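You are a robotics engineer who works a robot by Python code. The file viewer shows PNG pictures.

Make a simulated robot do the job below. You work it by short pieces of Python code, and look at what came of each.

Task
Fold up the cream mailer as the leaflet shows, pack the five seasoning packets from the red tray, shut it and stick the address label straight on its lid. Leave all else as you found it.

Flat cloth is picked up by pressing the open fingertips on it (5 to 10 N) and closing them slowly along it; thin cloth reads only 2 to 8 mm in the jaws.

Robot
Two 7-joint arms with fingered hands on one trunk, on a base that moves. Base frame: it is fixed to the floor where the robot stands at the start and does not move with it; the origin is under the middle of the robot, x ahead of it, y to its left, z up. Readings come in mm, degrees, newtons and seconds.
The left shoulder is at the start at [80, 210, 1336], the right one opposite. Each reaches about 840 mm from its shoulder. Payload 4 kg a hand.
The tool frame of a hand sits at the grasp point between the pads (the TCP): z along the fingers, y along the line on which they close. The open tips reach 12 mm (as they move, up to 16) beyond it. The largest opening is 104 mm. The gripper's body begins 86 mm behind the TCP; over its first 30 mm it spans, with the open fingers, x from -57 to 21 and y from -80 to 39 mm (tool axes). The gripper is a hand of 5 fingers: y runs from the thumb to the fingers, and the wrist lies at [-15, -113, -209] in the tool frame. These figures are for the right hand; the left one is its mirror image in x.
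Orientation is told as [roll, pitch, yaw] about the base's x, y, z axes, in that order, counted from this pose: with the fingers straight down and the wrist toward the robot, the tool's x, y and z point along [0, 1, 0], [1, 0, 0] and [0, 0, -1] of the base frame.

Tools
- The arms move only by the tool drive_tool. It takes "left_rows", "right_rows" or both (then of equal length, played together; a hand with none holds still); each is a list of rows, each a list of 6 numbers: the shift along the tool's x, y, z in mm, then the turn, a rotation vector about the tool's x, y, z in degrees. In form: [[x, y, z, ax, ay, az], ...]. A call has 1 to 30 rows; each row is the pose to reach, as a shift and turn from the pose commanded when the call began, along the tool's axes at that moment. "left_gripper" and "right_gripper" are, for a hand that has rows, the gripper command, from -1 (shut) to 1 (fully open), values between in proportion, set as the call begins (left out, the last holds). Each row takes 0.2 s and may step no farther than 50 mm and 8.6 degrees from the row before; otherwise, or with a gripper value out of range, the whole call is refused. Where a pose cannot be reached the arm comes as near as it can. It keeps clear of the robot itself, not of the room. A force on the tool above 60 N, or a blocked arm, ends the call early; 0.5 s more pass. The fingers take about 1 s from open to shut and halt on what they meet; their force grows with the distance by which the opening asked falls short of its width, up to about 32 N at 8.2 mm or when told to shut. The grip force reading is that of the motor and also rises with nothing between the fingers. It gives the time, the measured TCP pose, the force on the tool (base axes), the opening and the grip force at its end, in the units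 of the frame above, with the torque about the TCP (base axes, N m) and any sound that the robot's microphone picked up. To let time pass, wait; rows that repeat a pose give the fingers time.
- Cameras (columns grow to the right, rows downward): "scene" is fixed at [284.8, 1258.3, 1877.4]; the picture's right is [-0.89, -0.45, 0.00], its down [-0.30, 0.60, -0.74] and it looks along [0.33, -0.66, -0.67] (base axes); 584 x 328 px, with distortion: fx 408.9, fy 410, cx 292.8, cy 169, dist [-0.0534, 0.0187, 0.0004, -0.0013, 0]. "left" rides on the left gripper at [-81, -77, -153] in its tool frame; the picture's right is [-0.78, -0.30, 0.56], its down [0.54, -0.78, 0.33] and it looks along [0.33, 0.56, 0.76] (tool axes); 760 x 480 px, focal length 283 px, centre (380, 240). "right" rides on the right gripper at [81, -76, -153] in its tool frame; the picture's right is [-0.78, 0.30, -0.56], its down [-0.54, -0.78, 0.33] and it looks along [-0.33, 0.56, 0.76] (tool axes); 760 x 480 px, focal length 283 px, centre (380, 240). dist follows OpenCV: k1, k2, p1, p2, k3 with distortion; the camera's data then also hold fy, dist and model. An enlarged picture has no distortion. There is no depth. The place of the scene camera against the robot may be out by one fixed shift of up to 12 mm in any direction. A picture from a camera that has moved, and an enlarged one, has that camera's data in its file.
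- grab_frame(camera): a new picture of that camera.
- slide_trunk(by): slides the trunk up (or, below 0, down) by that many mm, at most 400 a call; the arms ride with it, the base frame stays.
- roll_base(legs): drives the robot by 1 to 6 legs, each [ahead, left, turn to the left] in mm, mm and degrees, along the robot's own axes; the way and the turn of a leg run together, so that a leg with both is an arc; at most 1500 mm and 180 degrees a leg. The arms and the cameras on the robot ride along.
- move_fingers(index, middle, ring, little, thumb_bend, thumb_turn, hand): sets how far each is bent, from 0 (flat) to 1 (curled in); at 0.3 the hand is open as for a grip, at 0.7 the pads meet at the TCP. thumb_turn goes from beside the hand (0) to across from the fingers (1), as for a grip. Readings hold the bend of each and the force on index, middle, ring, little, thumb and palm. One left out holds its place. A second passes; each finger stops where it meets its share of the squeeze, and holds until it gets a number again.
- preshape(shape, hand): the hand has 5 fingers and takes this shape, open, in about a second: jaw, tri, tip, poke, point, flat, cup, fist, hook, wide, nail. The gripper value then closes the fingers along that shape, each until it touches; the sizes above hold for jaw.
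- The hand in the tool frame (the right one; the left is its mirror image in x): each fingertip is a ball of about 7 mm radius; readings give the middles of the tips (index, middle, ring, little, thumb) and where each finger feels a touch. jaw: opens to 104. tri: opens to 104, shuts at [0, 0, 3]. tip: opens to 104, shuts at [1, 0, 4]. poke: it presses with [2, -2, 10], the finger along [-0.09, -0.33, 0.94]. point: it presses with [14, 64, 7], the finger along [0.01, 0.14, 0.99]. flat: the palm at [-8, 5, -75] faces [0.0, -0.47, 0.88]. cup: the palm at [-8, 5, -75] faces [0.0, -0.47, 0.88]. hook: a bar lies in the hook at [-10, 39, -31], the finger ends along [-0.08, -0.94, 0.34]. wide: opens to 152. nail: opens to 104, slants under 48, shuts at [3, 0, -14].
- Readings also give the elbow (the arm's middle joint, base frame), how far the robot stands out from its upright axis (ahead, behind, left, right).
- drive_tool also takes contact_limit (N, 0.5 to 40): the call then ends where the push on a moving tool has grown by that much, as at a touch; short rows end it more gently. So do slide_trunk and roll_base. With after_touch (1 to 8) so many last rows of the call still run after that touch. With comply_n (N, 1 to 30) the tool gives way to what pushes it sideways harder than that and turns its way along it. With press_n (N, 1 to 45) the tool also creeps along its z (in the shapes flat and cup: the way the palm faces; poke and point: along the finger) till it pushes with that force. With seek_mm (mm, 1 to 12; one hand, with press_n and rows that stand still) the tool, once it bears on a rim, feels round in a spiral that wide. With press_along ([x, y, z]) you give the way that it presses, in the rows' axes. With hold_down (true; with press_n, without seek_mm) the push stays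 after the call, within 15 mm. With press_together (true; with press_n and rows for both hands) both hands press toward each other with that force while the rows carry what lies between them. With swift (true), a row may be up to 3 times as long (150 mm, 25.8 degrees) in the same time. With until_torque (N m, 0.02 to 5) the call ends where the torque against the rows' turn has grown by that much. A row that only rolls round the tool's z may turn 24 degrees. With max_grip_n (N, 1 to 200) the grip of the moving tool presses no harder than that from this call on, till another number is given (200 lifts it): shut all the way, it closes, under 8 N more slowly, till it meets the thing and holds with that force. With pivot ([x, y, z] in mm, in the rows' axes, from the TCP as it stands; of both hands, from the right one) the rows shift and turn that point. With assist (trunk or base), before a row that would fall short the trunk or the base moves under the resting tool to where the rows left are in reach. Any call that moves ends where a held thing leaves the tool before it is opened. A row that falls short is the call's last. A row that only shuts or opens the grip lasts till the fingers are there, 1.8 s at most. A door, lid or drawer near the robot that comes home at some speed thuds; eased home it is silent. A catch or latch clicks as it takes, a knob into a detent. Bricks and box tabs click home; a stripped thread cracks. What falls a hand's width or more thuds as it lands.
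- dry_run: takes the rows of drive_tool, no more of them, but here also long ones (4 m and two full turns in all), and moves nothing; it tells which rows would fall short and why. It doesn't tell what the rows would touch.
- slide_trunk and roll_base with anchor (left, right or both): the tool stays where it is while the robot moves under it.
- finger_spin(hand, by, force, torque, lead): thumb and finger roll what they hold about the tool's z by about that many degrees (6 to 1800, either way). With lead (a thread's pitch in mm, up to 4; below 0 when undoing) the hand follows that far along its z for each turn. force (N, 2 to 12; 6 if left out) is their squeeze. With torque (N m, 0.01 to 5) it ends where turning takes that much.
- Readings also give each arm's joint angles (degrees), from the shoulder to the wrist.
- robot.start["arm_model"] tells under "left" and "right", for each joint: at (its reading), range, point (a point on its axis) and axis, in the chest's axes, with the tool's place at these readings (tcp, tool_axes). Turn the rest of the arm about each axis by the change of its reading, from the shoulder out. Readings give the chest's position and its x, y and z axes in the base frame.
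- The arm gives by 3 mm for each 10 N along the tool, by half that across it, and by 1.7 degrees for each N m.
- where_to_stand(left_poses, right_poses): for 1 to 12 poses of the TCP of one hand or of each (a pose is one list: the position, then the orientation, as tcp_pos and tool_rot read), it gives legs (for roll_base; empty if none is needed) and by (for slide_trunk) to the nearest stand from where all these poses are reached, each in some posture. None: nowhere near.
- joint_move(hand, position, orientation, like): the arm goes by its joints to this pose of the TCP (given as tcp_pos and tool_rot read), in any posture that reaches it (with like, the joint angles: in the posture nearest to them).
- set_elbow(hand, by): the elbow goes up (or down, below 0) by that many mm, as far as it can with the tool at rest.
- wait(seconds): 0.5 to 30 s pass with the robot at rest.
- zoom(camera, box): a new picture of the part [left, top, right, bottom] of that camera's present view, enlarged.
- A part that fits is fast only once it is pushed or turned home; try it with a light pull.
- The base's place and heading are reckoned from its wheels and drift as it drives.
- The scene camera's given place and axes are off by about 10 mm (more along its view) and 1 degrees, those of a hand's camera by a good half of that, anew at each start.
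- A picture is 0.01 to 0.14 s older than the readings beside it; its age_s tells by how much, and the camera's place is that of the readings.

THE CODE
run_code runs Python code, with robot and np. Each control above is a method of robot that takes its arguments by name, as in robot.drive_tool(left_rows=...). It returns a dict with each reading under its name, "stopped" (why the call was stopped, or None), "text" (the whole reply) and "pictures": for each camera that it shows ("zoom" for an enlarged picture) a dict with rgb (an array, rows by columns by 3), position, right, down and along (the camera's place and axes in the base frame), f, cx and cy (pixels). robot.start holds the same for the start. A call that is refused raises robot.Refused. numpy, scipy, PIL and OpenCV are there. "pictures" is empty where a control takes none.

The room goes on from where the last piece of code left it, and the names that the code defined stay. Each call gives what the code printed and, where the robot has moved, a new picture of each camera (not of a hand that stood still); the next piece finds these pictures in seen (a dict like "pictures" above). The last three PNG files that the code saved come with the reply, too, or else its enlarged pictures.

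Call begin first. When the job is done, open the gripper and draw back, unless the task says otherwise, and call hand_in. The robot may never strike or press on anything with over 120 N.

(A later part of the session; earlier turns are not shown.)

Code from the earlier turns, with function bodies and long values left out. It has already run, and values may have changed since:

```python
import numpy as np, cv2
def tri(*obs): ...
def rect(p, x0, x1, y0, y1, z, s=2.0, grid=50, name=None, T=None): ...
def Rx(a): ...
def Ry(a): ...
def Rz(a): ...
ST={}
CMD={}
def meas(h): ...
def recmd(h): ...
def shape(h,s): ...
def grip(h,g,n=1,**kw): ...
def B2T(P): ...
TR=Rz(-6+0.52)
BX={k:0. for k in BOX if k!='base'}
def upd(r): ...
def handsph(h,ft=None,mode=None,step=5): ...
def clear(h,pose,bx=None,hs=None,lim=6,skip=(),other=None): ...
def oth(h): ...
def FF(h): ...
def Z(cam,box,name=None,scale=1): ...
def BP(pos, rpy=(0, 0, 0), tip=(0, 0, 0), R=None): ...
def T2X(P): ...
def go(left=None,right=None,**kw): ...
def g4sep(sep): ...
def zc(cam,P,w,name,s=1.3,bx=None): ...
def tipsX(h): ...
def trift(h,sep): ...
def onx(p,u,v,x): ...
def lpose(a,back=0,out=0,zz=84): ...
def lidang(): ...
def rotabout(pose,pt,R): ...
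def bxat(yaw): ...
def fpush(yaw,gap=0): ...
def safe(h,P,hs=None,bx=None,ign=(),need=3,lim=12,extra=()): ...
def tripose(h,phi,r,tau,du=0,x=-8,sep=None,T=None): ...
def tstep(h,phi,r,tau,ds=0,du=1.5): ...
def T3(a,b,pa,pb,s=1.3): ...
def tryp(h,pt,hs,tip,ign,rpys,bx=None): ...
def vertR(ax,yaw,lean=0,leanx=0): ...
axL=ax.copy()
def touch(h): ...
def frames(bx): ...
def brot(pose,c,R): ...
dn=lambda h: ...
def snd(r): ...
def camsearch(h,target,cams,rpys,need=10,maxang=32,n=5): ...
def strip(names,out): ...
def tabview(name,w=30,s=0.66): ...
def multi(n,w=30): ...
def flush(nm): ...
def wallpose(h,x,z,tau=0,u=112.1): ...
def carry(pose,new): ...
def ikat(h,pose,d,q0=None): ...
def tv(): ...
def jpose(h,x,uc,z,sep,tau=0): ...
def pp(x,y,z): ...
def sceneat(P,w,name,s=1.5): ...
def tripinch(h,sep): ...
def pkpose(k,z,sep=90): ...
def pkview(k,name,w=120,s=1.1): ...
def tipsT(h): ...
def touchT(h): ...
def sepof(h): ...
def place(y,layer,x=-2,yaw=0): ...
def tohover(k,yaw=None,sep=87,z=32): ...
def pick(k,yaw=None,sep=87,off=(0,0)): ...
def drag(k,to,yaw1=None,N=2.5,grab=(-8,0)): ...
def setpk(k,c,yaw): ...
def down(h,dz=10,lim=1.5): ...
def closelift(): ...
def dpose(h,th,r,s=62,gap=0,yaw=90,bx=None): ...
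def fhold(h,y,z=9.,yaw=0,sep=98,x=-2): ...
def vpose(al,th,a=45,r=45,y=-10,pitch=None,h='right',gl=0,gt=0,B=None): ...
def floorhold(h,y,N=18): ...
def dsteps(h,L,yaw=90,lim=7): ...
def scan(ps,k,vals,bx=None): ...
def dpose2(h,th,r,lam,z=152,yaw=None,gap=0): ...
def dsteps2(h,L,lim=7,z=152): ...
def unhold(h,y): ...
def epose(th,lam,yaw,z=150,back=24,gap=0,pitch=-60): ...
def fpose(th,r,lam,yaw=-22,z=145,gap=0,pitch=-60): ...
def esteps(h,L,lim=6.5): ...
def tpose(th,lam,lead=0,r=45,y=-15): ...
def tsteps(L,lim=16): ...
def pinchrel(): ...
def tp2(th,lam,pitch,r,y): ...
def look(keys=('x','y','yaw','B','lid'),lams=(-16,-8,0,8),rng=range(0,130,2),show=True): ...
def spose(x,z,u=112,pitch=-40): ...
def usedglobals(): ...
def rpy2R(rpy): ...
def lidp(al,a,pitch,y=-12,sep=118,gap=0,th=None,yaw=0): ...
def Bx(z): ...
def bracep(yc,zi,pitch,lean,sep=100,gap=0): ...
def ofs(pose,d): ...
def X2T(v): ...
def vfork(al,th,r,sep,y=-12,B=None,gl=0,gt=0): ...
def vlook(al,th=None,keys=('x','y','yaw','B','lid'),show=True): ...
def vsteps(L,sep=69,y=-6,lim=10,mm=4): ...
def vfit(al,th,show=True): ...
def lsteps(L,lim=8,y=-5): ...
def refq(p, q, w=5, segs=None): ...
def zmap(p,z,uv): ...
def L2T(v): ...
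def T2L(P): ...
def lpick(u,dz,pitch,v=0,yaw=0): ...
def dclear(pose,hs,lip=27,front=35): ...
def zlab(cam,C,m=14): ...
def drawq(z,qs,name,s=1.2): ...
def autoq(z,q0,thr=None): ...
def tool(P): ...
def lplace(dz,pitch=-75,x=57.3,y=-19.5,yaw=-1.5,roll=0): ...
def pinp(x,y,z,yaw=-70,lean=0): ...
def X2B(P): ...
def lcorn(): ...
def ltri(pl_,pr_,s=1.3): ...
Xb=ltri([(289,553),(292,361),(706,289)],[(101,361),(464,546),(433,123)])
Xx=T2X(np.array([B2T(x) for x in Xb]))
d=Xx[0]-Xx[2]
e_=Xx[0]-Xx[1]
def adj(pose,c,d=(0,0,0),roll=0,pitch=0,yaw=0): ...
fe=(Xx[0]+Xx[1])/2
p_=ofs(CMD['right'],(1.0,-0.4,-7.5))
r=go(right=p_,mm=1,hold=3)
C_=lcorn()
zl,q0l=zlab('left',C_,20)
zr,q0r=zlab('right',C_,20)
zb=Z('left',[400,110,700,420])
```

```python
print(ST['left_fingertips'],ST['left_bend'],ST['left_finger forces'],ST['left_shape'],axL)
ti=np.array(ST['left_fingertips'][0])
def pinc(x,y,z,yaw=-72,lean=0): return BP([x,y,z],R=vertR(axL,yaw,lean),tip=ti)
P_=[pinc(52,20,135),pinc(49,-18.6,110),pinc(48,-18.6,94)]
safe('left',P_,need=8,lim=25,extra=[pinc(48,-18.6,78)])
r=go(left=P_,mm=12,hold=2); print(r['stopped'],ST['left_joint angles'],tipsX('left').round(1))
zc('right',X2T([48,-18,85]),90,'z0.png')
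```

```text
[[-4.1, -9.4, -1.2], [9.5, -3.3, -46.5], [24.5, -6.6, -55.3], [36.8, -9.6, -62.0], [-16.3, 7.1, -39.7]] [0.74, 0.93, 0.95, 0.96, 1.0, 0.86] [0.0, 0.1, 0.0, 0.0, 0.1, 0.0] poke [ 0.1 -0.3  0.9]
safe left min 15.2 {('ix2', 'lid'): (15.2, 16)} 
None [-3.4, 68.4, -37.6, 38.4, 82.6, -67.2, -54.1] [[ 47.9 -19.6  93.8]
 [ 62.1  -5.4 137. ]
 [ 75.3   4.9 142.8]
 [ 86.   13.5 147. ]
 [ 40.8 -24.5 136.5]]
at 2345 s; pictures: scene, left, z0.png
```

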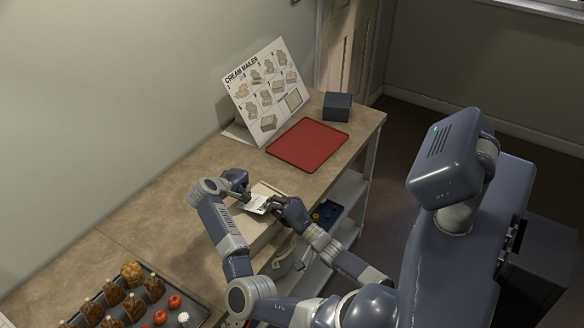

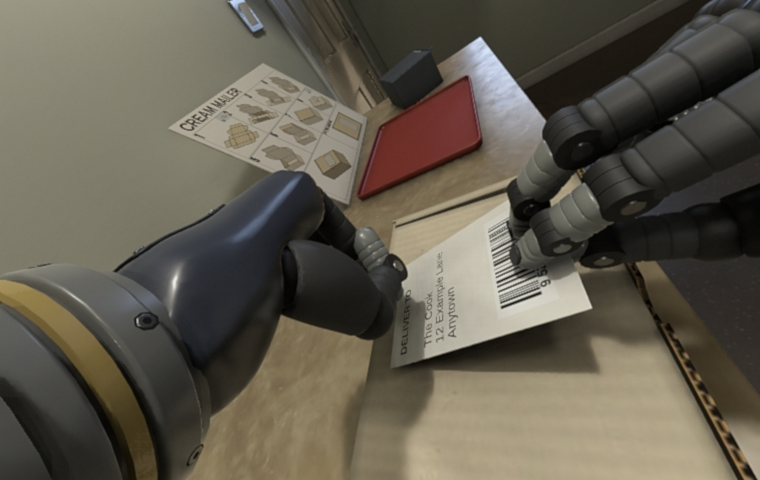

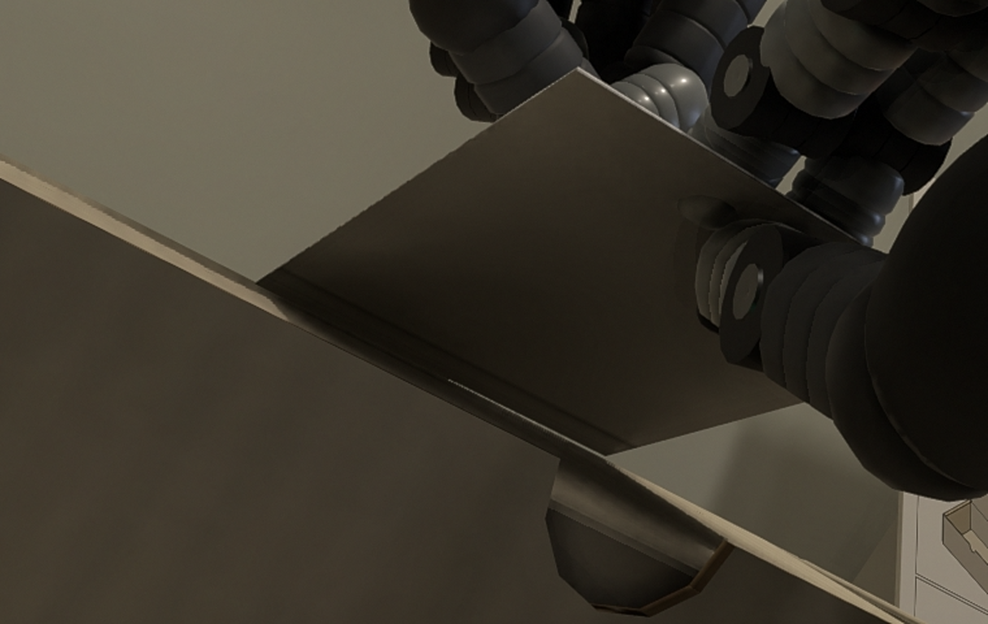

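```python
r=go(left=pinc(48,-18.6,87),mm=2,hold=1); print(FF('left'),ST['left_finger forces'])
down('left',9,1.2); print(touch('left'),tipsX('left')[0].round(1),FF('right'),ST['right_finger forces'])
r=go(left=[CMD['left']]*8,press_n=3,press_along=dn('left'),hold_down=True); print(r['stopped'],FF('left'),ST['left_finger forces'],touch('left'),tipsX('left')[0].round(1),FF('right'),ST['right_finger forces'],snd(r))
zc('left',X2T([10,-18,80]),150,'z0.png'); zc('right',X2T([48,-18,85]),90,'z1.png')
```

```text
[ 0.6  0.1 -0.2] [0.0, 0.0, 0.1, 0.1, 0.0, 0.0]
  >> stopped in row 7 (left hand): the force on the tool changed by as much as was asked; the commanded pose now lies on the row's line, as far along as the tool got
down [-1.2 -0.6  0.7] [0.3, 0.1, 0.1, 0.0, 0.0, 0.0] [[4.9, -13.0, 84.1], [21.0, -2.0, 126.9], [-1.2, -19.8, 126.5]] []
[] [ 48.6 -16.7  84.1] [-0.1  0.1  0.2] [4.1, 5.0, 0.1, 0.0, 9.1, 0.0]
None [ 0.7 -0.   2.2] [1.3, 0.0, 0.1, 0.0, 0.0, 0.2] [[48.8, -31.0, 74.6], None, None, None, None] [ 50.9 -26.6  81.6] [-0.6  0.  -0.1] [4.2, 4.9, 0.0, 0.1, 9.2, 0.1] []
at 2351 s; pictures: scene, left, z0.png, z1.png
```

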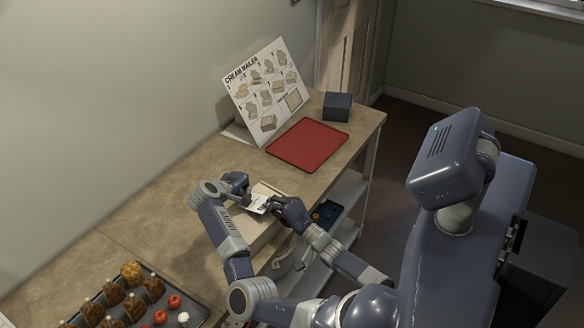

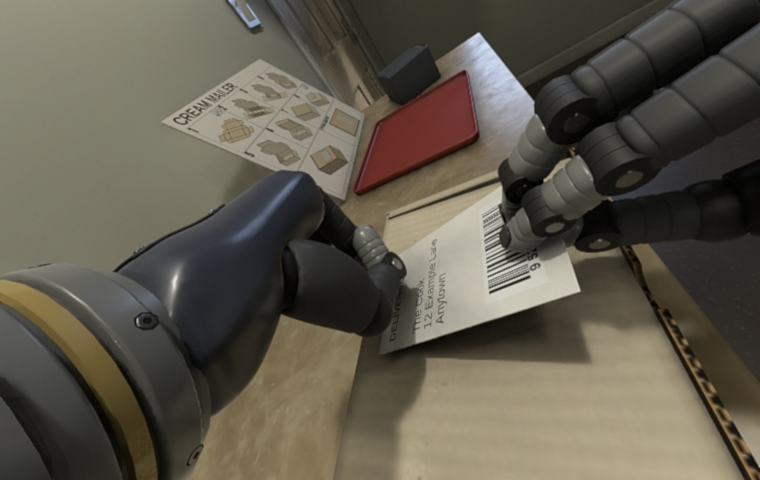

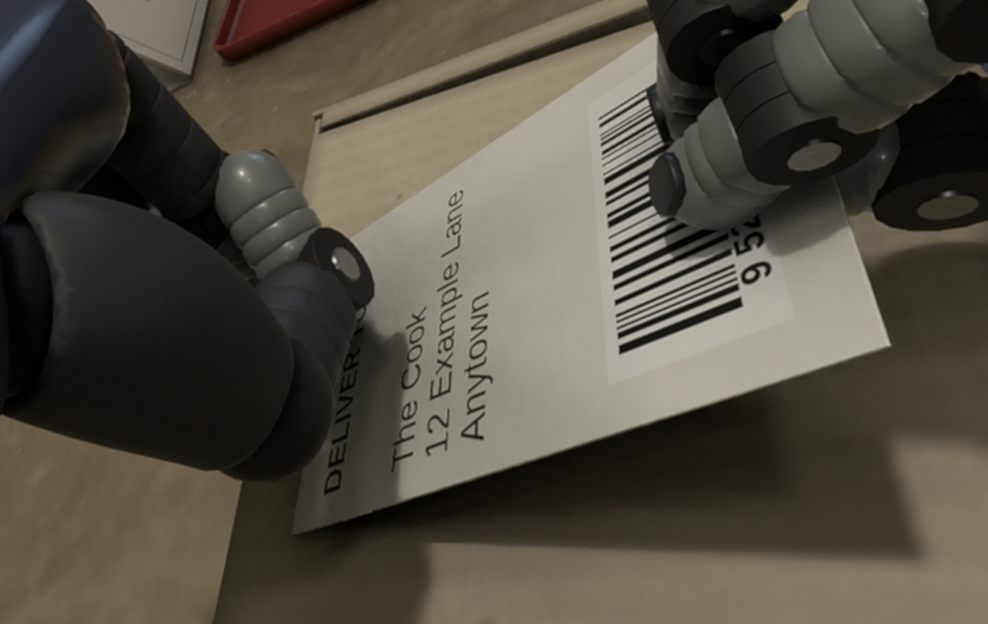

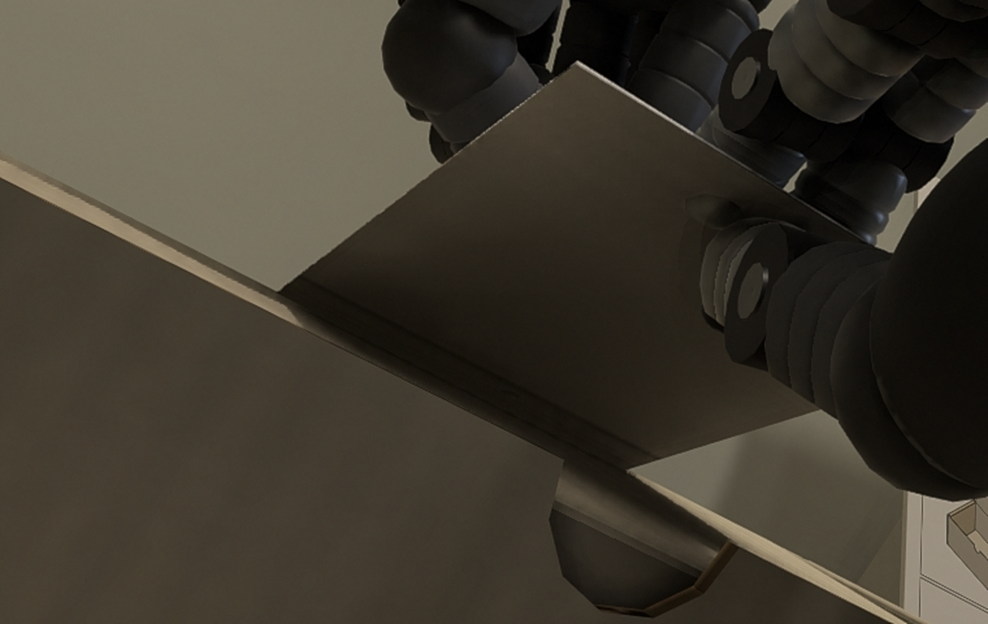

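```python
print(ST['left_fingertips'][0],ST['left_bend'],ST['left_finger forces'])
recmd('left')
r=go(left=ofs(CMD['left'],(0,0,22)),mm=8,hold=1); print(r['stopped'],ST['left_fingertips'][0],ST['left_bend'])
P_=[ofs(CMD['left'],(0,30,30)),pinp(45,100,160,-72)]; safe('left',P_,need=8,lim=25)
r=go(left=P_,mm=15,hold=3)
C_=lcorn(); zl,q0l=zlab('left',C_,20); zr,q0r=zlab('right',C_,20); drawq(zl,[],'z0.png',1.3); drawq(zr,[],'z1.png',1.3)
zb=Z('left',[400,110,700,420]); im=rect(zb,-100,100,-140,140,70.5,s=3.5,grid=20,name='z2.png',T=X2B)
```

```text
[-2.6, -1.7, 1.4] [0.71, 0.93, 0.95, 0.96, 1.0, 0.87] [1.3, 0.0, 0.1, 0.0, 0.0, 0.2]
None [-3.9, -7.6, 0.7] [0.73, 0.93, 0.95, 0.96, 1.0, 0.86]
safe left min 25 {}
at 2355 s; pictures: scene, left, z0.png, z1.png, z2.png
```

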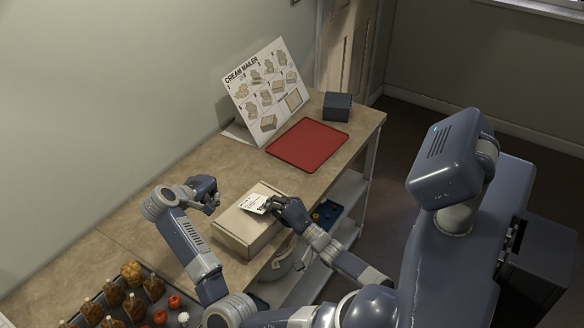

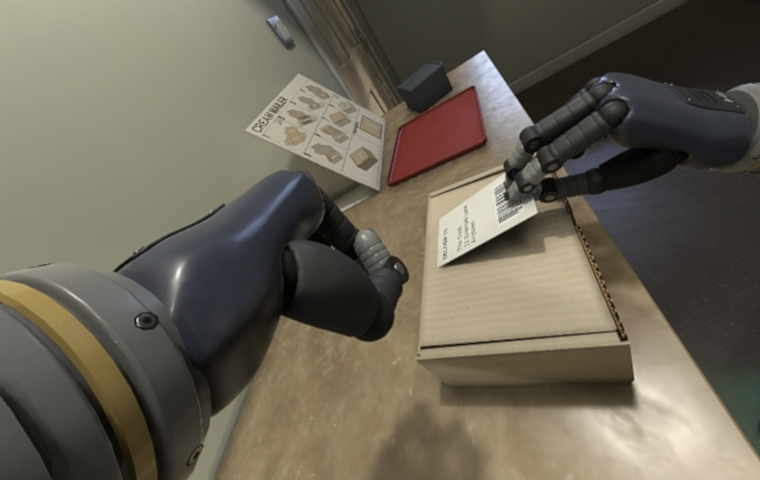

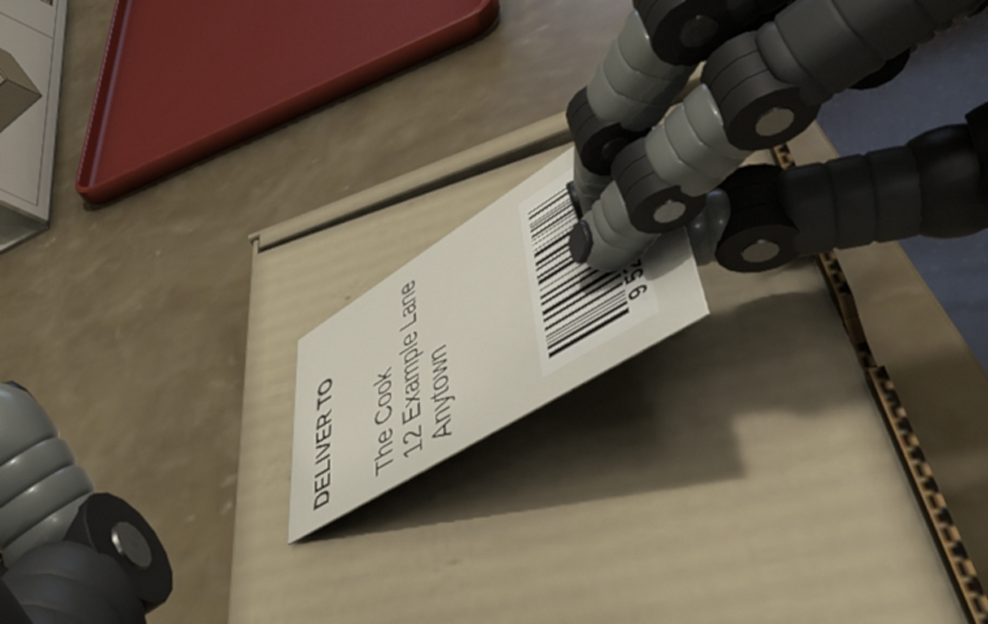

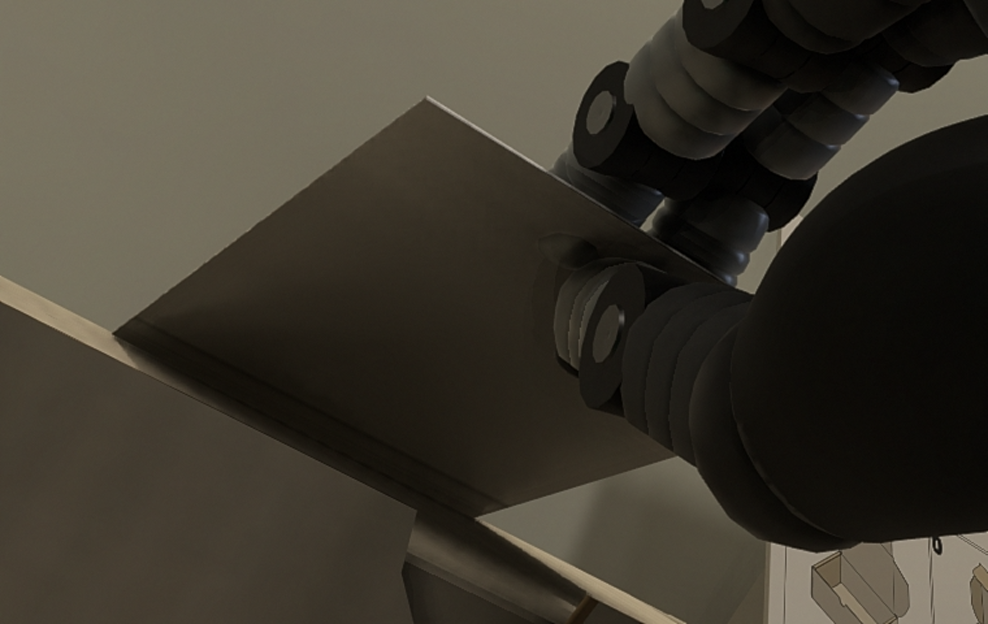

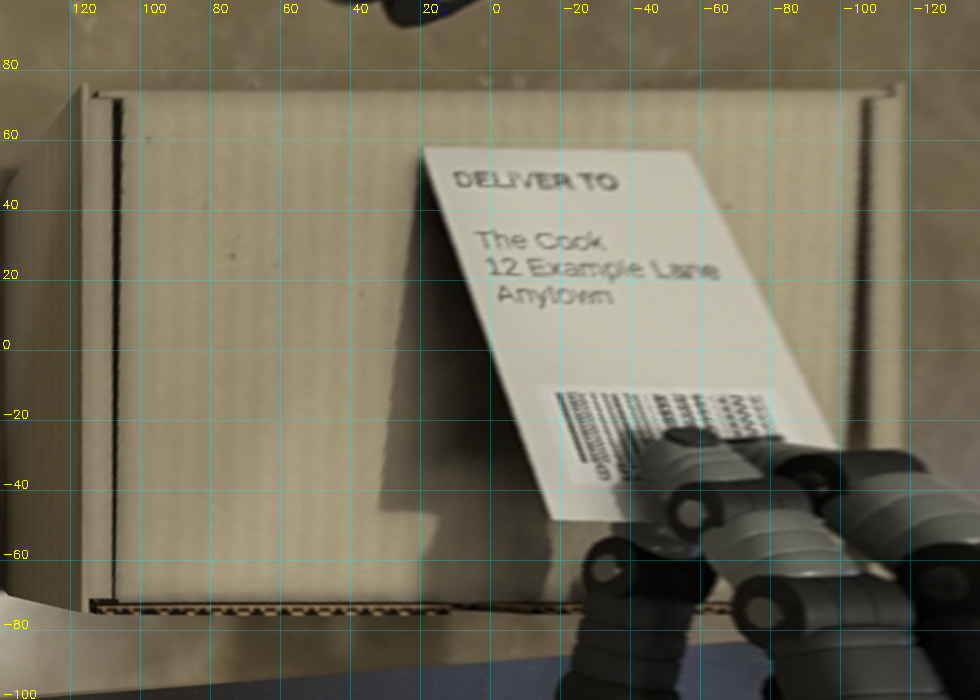

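```python
shape('left','tri'); r=grip('left',-1,6,max_grip_n=15); upd(robot.wait(seconds=1)); print(ST['left_fingertips'],ST['left_bend'],ST['left_finger forces'],ST['left_gripper_force'])
ti=np.array(ST['left_fingertips'][0])
def pint(x,y,z,yaw=-82,pitch=-8,roll=0): return BP([x,y,z],R=Rz(yaw)@rpy2R([roll,pitch,0]),tip=ti)
for yw,pt in ((-82,-8),(-75,-12),(-70,-5)): print(yw,pt,ikat('left',pint(46,-19,80,yw,pt),(0,0,0))[1:],clear('left',pint(46,-19,82,yw,pt),BX,lim=25,other=oth('left')))
P_=[pint(46,70,130),pint(46,65,90)]; safe('left',P_,need=8,lim=25,extra=[pint(46,65,76),pint(46,-19,76)])
r=go(left=P_,mm=12,deg=5,hold=2)
r=go(left=pint(46,65,83),mm=2,hold=1)
down('left',9,1.5); print(touch('left'),tipsX('left')[0].round(1))
r=go(left=[CMD['left']]*8,press_n=3.5,press_along=dn('left'),hold_down=True)
for i in range(4):
    print(FF('left'),ST['left_finger forces'],ST['left_fingertips'][0],touch('left'),tipsX('left')[0].round(1)); upd(robot.wait(seconds=0.7))
```

```text
[[-8.6, 34.6, 4.4], [8.8, 4.6, 3.9], [24.7, -6.8, -55.2], [36.3, -7.3, -62.3], [-0.2, -4.5, 2.9]] [0.48, 0.71, 0.95, 0.96, 0.73, 1.0] [0.0, 0.0, 0.1, 0.1, 0.1, 0.0] 0.0
-82 -8 (0.0, 30.443737350229682) {('md2', 'B'): 8.5, ('th2', 'B'): 18.1, ('md1', 'B'): 15.1, ('ix2', 'B'): 22.1, ('md2', 'lid'): -0.8, ('ix1', 'lid'): 23.1, ('th2', 'lid'): -0.8, ('md1', 'lid'): 11.6, ('th1', 'lid'): 15.4, ('ix2', 'lid'): 3.2}
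-75 -12 (0.0, 42.756764483843774) {('md2', 'B'): 11.6, ('th2', 'B'): 22.3, ('md1', 'B'): 15.6, ('ix2', 'B'): 22.1, ('md2', 'lid'): -2.8, ('ix1', 'lid'): 23.2, ('th2', 'lid'): -3.4, ('md1', 'lid'): 10.5, ('th1', 'lid'): 11.7, ('ix2', 'lid'): 3.2}
-70 -5 (0.0, 43.677434775093076) {('md2', 'B'): 15.6, ('md1', 'B'): 18.1, ('ix2', 'B'): 22.1, ('md2', 'lid'): 1.0, ('ix1', 'lid'): 22.9, ('th2', 'lid'): 1.5, ('md1', 'lid'): 12.6, ('th1', 'lid'): 18.6, ('ix2', 'lid'): 3.2}
safe left min 7.1 {('th2', 'TL'): (7.1, 9), ('th2', 'IL'): (7.1, 9), ('md2', 'lid'): (7.2, 9), ('th2', 'lid'): (7.2, 9), ('th2', 'DL'): (7.2, 9)} 
Traceback (most recent call last):
  File "code319", line 5, in <module>
    P_=[pint(46,70,130),pint(46,65,90)]; safe('left',P_,need=8,lim=25,extra=[pint(46,65,76),pint(46,-19,76)])
                                         ~~~~^^^^^^^^^^^^^^^^^^^^^^^^^^^^^^^^^^^^^^^^^^^^^^^^^^^^^^^^^^^^^^^^
  File "code152", line 11, in safe
    if m<need or not ok: raise RuntimeError('path not safe')
                         ^^^^^^^^^^^^^^^^^^^^^^^^^^^^^^^^^^^
RuntimeError: path not safe
at 2364 s; pictures: scene, left
```

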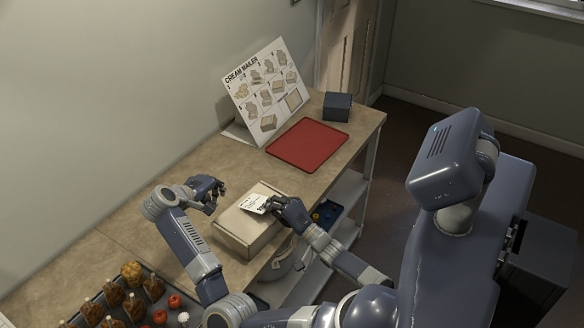

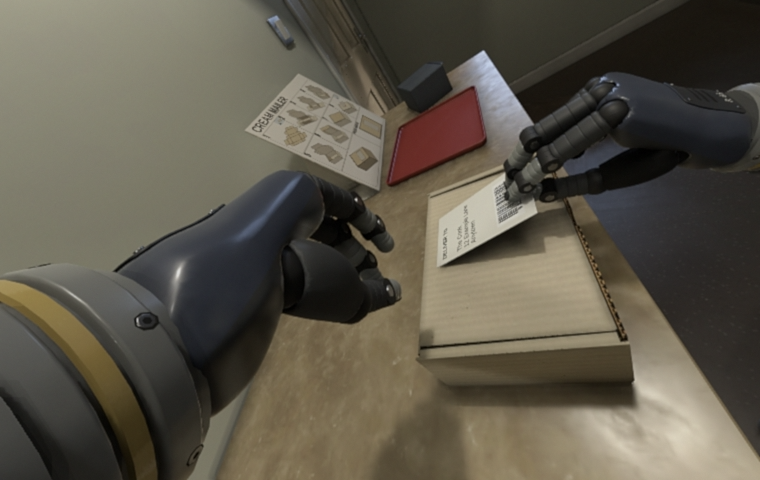

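```python
r=grip('left',1,5,max_grip_n=200); shape('left','jaw'); upd(robot.wait(seconds=1)); r=grip('left',g4sep(62),5); upd(robot.wait(seconds=1)); print(ST['left_fingertips'],ST['left_bend'],ST['left_finger forces'],ST['left_gripper_force'])
ti=np.array(ST['left_fingertips'][0])
for yw,pt,ro in ((-70,8,0),(-60,10,0),(-60,10,10),(-60,10,-10),(-50,10,0),(-45,15,0)):
    p_=pint(46,-19,82,yw,pt,ro); print(yw,pt,ro,ikat('left',p_,(0,0,0))[1:],T2X(np.array([B2T(p_[0]+p_[1]@np.array(t)) for t in ST['left_fingertips']])).round().tolist(),{k:v for k,v in clear('left',p_,BX,lim=25,other=oth('left')).items() if k[1]=='other'})
```

```text
[[-5.7, 30.8, 4.4], [10.5, 30.8, 4.1], [26.5, 32.3, 0.0], [42.9, 33.0, -11.9], [0.3, -33.1, 3.1]] [0.52, 0.52, 0.51, 0.52, 0.53, 1.0] [0.1, 0.1, 0.0, 0.1, 0.1, 0.1] 0.0
-70 8 0 (0.0, 32.56622165275407) [[46.0, -19.0, 82.0], [61.0, -13.0, 82.0], [77.0, -10.0, 86.0], [93.0, -7.0, 98.0], [30.0, 42.0, 92.0]] {}
-60 10 0 (0.0, 36.422406744905416) [[46.0, -19.0, 82.0], [60.0, -11.0, 82.0], [75.0, -5.0, 86.0], [91.0, 1.0, 98.0], [20.0, 38.0, 94.0]] {}
-60 10 10 (0.0, 38.329252098176525) [[46.0, -19.0, 82.0], [60.0, -12.0, 85.0], [74.0, -6.0, 92.0], [88.0, -2.0, 106.0], [20.0, 38.0, 95.0]] {}
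-60 10 -10 (0.0, 24.87495758235697) [[46.0, -19.0, 82.0], [60.0, -11.0, 80.0], [75.0, -4.0, 81.0], [92.0, 3.0, 89.0], [20.0, 39.0, 93.0]] {}
-50 10 0 (0.0, 36.70504483765387) [[46.0, -19.0, 82.0], [58.0, -9.0, 82.0], [72.0, -0.0, 86.0], [86.0, 8.0, 98.0], [10.0, 33.0, 94.0]] {}
-45 15 0 (0.0, 33.29955310241455) [[46.0, -19.0, 82.0], [58.0, -8.0, 82.0], [71.0, 2.0, 86.0], [85.0, 11.0, 97.0], [7.0, 29.0, 100.0]] {}
at 2376 s; pictures: scene, left
```

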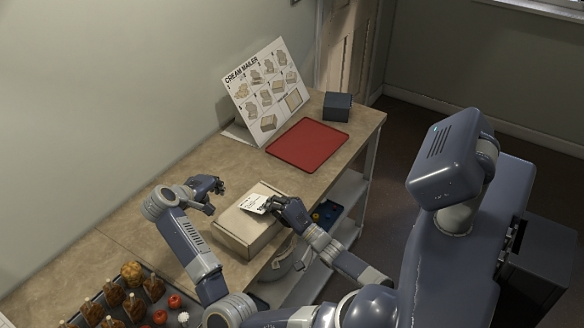

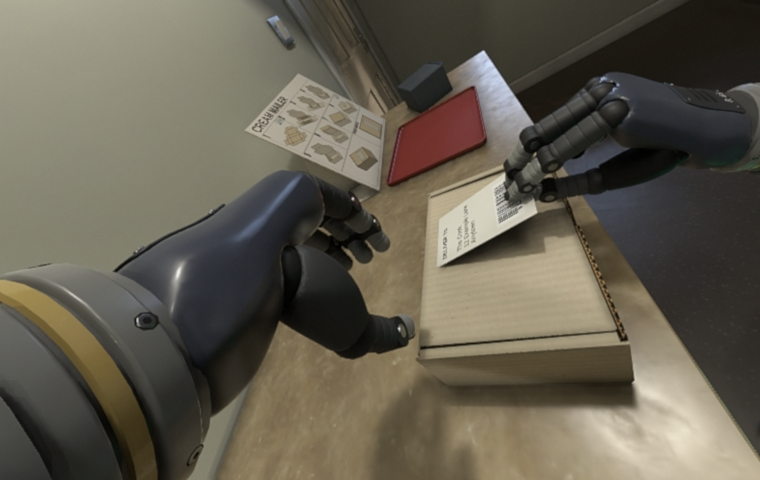

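```python
def pint(x,y,z,yaw=-70,pitch=9,roll=8): return BP([x,y,z],R=Rz(yaw)@rpy2R([roll,pitch,0]),tip=ti)
P_=[pint(46,70,130),pint(46,55,90)]; safe('left',P_,need=8,lim=25,extra=[pint(46,55,76),pint(46,-19,76)])
r=go(left=P_,mm=12,deg=5,hold=2); print(ST['left_joint angles'])
r=go(left=pint(46,55,83),mm=2,hold=1)
down('left',9,1.5); print(touch('left'),tipsX('left')[0].round(1))
r=go(left=[CMD['left']]*8,press_n=3.5,press_along=dn('left'),hold_down=True)
for i in range(4):
    print(FF('left'),ST['left_finger forces'],ST['left_fingertips'][0],touch('left')[0],tipsX('left')[0].round(1)); upd(robot.wait(seconds=0.7))
```

```text
safe left min 11.2 {('ix2', 'lid'): (11.2, 12), ('md2', 'lid'): (13.3, 12), ('md2', 'B'): (16.7, 12), ('rg2', 'B'): (19.1, 12), ('rg2', 'lid'): (19.1, 12)} 
[5.0, 74.4, -52.0, 53.4, 63.9, -81.7, -39.2]
  >> stopped in row 7 (left hand): the force on the tool changed by as much as was asked; the commanded pose now lies on the row's line, as far along as the tool got
down [-0.5 -0.   0.3] [0.0, 0.0, 0.0, 0.1, 0.0, 0.0] [[8.0, 59.4, 79.7], [23.5, 63.4, 82.3], [-3.8, 121.2, 92.2]] []
[] [46.3 55.7 79.7]
[ 0.5 -0.   3.5] [3.0, 0.0, 0.1, 0.1, 0.0, 0.1] [-5.7, 30.8, 4.4] [43.3, 54.0, 71.8] [45.9 55.6 79.8]
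[0.4 0.6 3.2] [2.8, 0.0, 0.0, 0.0, 0.0, 0.0] [-5.7, 30.8, 4.4] [43.3, 54.2, 71.4] [46.1 55.4 79.6]
[0.2 1.1 2.7] [3.6, 0.0, 0.0, 0.1, 0.0, 0.1] [-5.7, 30.8, 4.4] [44.2, 52.6, 72.0] [47.2 54.2 79.4]
[0.1 0.3 3.7] [3.1, 0.0, 0.1, 0.0, 0.0, 0.0] [-5.7, 30.8, 4.4] [44.0, 53.8, 72.2] [46.7 55.6 80.4]
at 2387 s; pictures: scene, left
```

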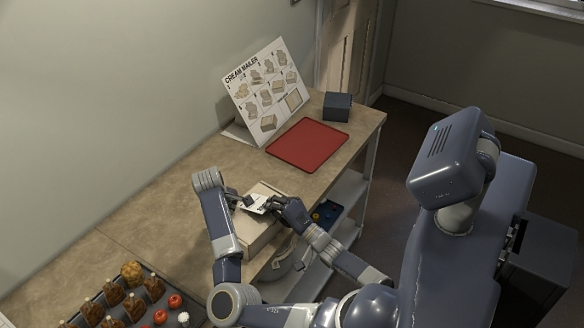

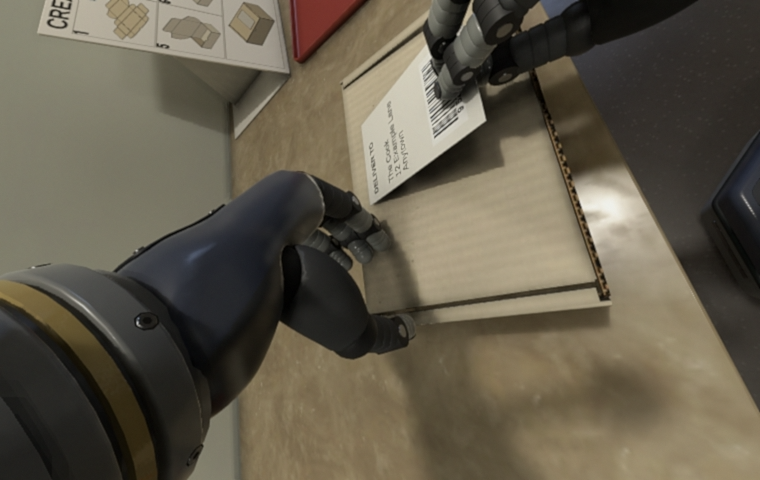

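```python
p_=adj(CMD['right'],[58,-19,71],(0,0,0),yaw=0.9)
r=go(right=p_,mm=1,deg=0.5,hold=3); print(r['stopped'],ST['right_finger forces'],ST['right_joint angles'],FF('left'))
recmd('left'); r=go(left=[ofs(CMD['left'],(0,0,15)),pint(55,45,125)],mm=8,hold=3)
zb=Z('left',[300,10,640,340],'z0.png',1.4); im=rect(zb,-100,100,-140,140,71,s=3.5,grid=20,name='z2.png',T=X2B)
```

```text
None [3.8, 4.2, 0.1, 0.1, 8.0, 0.0] [82.3, -50.7, -57.3, 99.1, 114.3, -43.7, -157.8] [0.2 0.6 2.6]
at 2390 s; pictures: scene, left, z0.png, z2.png
```

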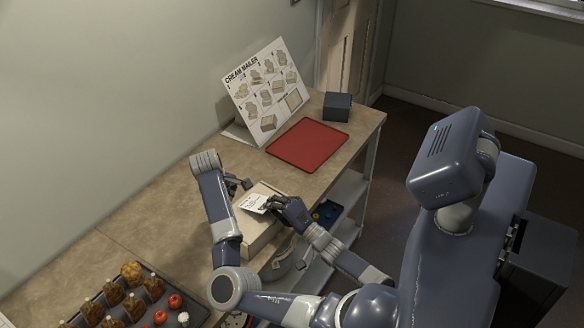

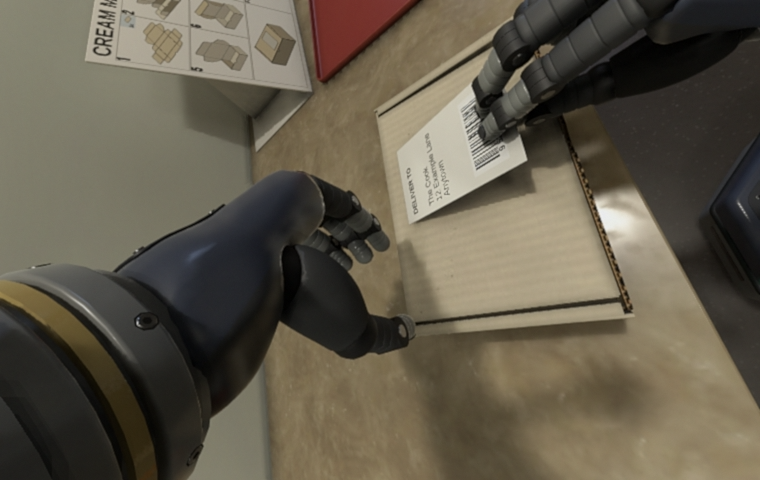

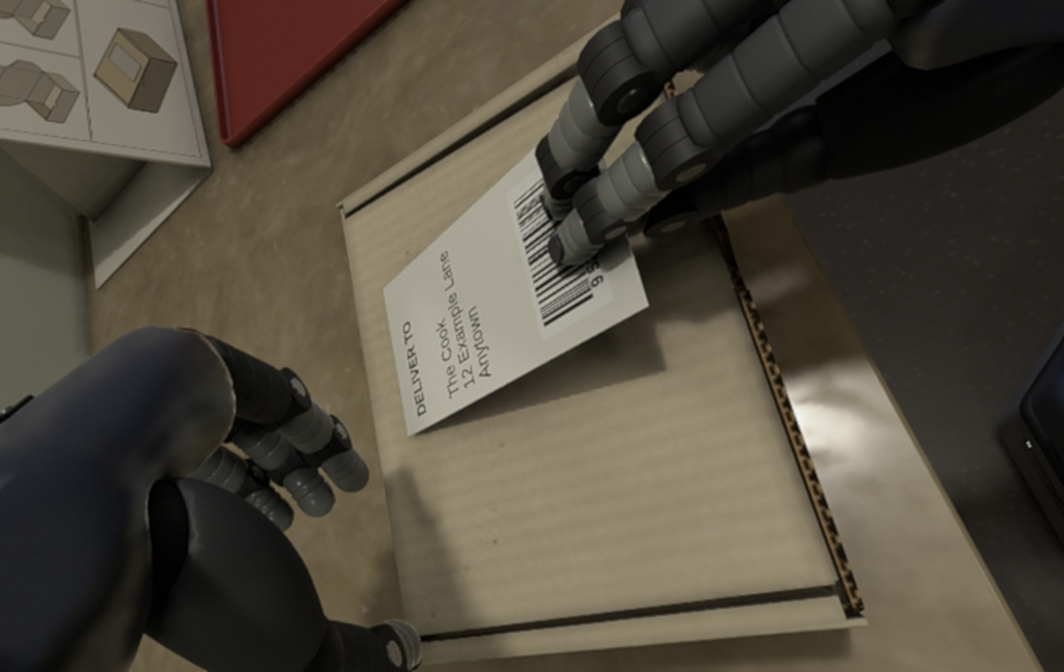

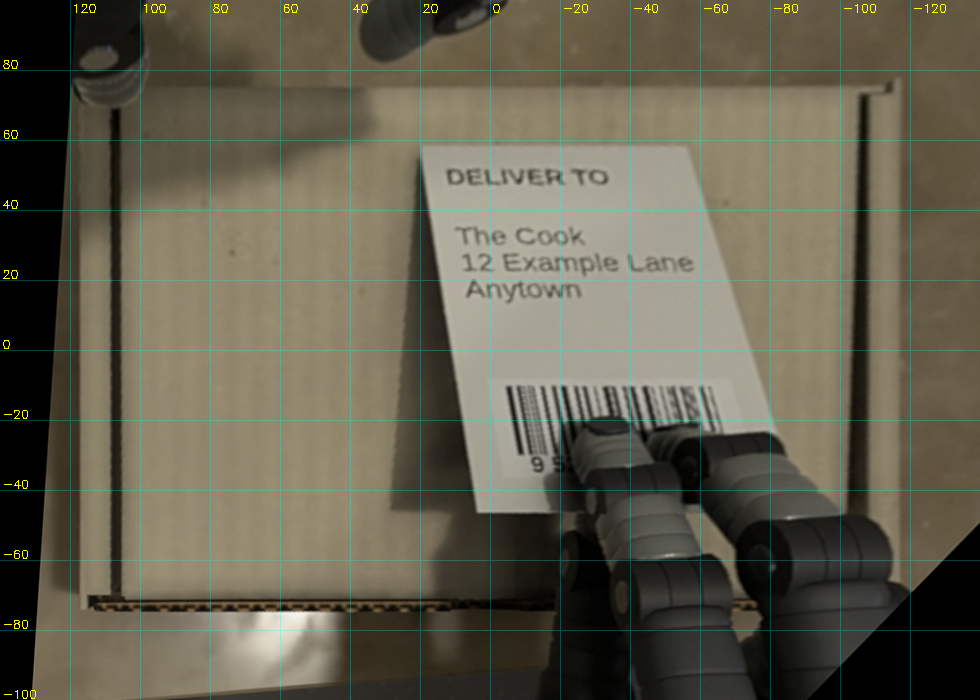

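```python
P_=[pint(52,-18.5,115),pint(50,-18.5,93)]; safe('left',P_,need=8,lim=25)
r=go(left=P_,mm=10,hold=2)
r=go(left=pint(50,-18.5,87),mm=1.5,hold=2); print(FF('left'),ST['left_finger forces'],tipsX('left')[0].round(1))
r=go(left=pint(50,-18.5,84.5),mm=0.8,hold=2); print(FF('left'),ST['left_finger forces'],tipsX('left')[0].round(1))
r=go(left=[CMD['left']]*8,press_n=3.5,press_along=dn('left'),hold_down=True)
for i in range(2):
    print(FF('left'),ST['left_finger forces'],ST['left_fingertips'][0],touch('left')[0],tipsX('left')[0].round(1),FF('right'),ST['right_finger forces']); upd(robot.wait(seconds=0.7))
zb=Z('left',[280,60,640,400],'z0.png',1.4); im=rect(zb,-100,100,-140,140,71,s=3.5,grid=20,name='z2.png',T=X2B)
```

```text
safe left min 14.1 {('ix2', 'lid'): (14.1, 9), ('md2', 'lid'): (16.2, 9), ('md2', 'B'): (17.6, 9), ('rg2', 'B'): (22.7, 9), ('rg2', 'lid'): (22.7, 9)} 
[ 0.  -0.  -0.2] [0.1, 0.0, 0.0, 0.0, 0.1, 0.1] [ 49.1 -19.5  84.3]
[0.4 0.1 3.9] [3.8, 0.0, 0.0, 0.0, 0.1, 0.1] [ 48.6 -19.9  83.8]
[-0.   0.3  3.6] [2.3, 0.0, 0.1, 0.0, 0.0, 0.0] [-5.4, 31.3, 3.7] [45.4, -22.3, 74.5] [ 48.5 -20.8  83.8] [-0.2 -0.2 -0.1] [3.8, 4.0, 0.1, 0.0, 8.1, 0.1]
[0.1 0.6 3.1] [2.7, 0.0, 0.0, 0.0, 0.1, 0.1] [-5.4, 31.3, 3.7] [46.7, -22.8, 75.0] [ 48.5 -20.8  83.7] [-0.1 -0.1 -0.2] [3.8, 4.1, 0.1, 0.1, 8.1, 0.0]
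at 2399 s; pictures: scene, left, z0.png, z2.png
```

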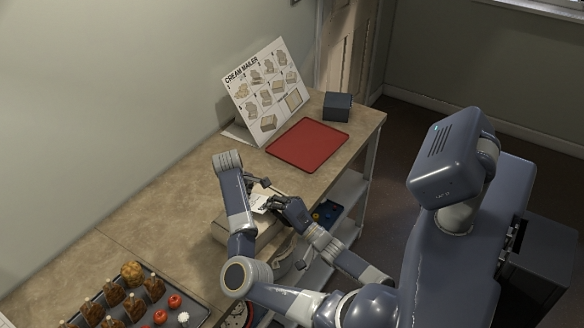

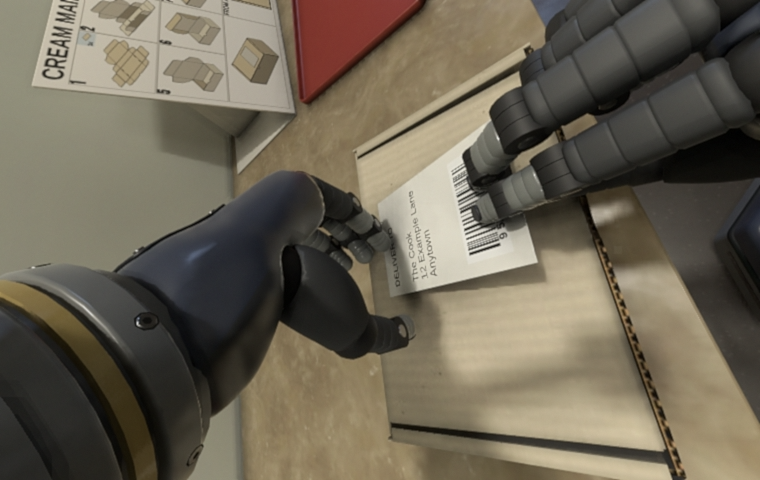

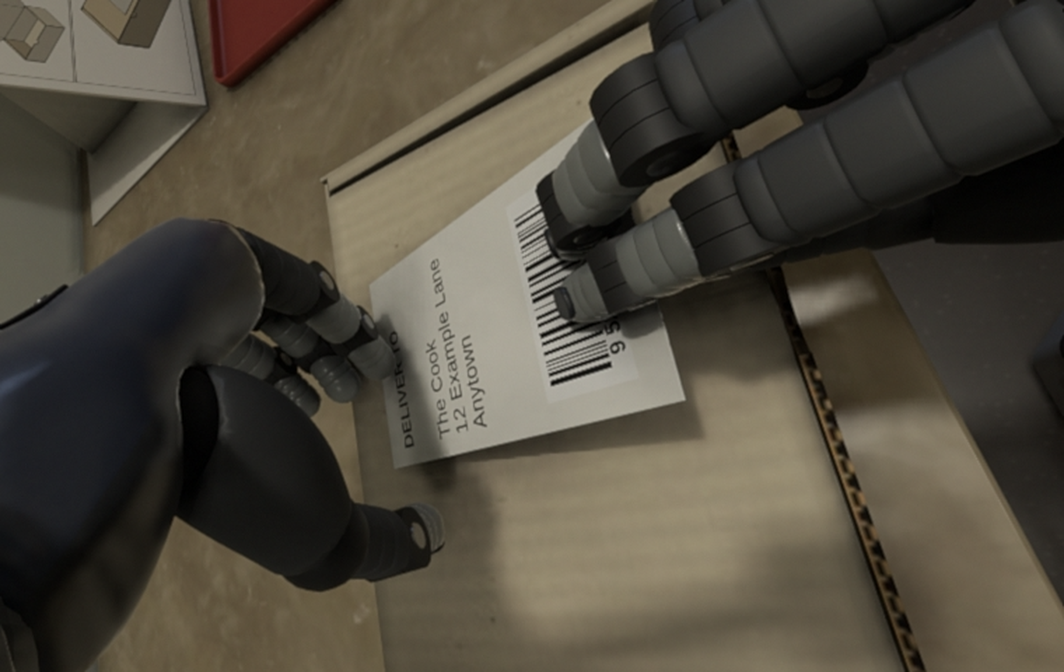

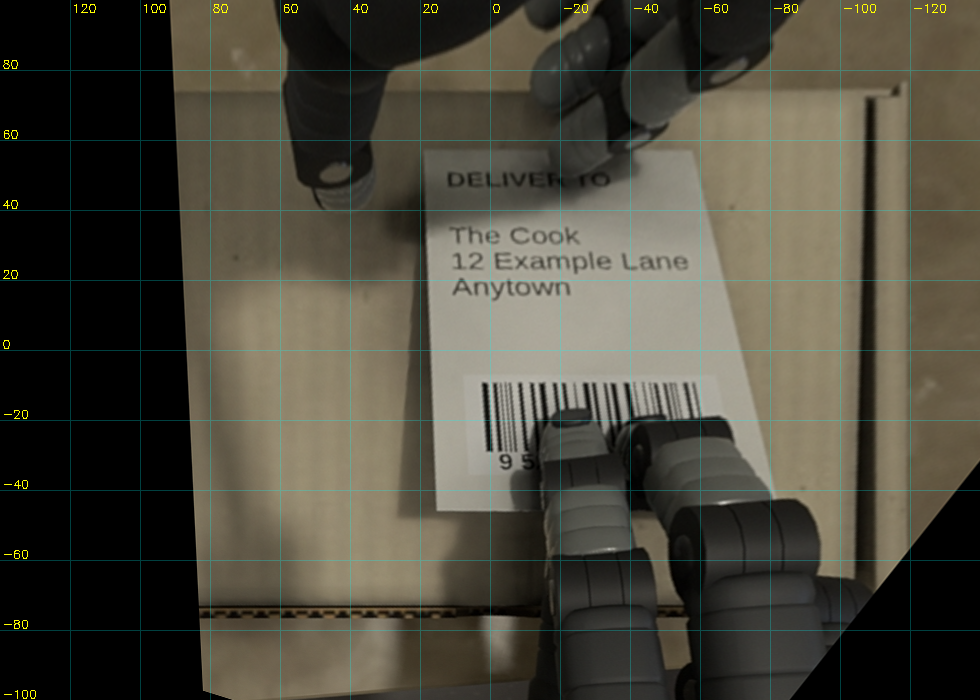

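```python
print(clear('right',meas('right'),BX,handsph('right',trift('right',22)),lim=12))
r=grip('right',g4sep(22),5); print(r['stopped'],sepof('right'),ST['right_finger forces'],FF('right'),'L',FF('left'),ST['left_finger forces'],snd(r))
upd(robot.wait(seconds=1)); print(ST['right_finger forces'],ST['left_finger forces'],tipsX('left')[0].round(1),tipsX('right')[[0,1,4]].round(1))
zb=Z('left',[280,60,640,400]); im=rect(zb,-100,100,-140,140,71,s=3.5,grid=20,name='z0.png',T=X2B); zc('right',X2T([-30,-18,90]),110,'z1.png')
```

```text
{('th2', 'F'): 8.0, ('th1', 'F'): 5.1, ('th2', 'lid'): 8.9, ('th1', 'lid'): 8.9, ('th2', 'tuck'): 10.2, ('th1', 'tuck'): 9.0}
None 20.4 [0.1, 0.0, 0.1, 0.1, 0.3, 0.0] [-0.4 -0.1 -0.5] L [0.9 0.1 3.5] [4.3, 0.1, 0.0, 0.0, 0.0, 0.1] []
[0.0, 0.0, 0.1, 0.1, 0.4, 0.0] [3.7, 0.0, 0.1, 0.0, 0.0, 0.0] [ 48.  -21.   83.7] [[-34.7 -10.9 114.4]
 [-34.1 -28.8 115.6]
 [-42.2 -20.7  96. ]]
at 2401 s; pictures: scene, right, z0.png, z1.png
```

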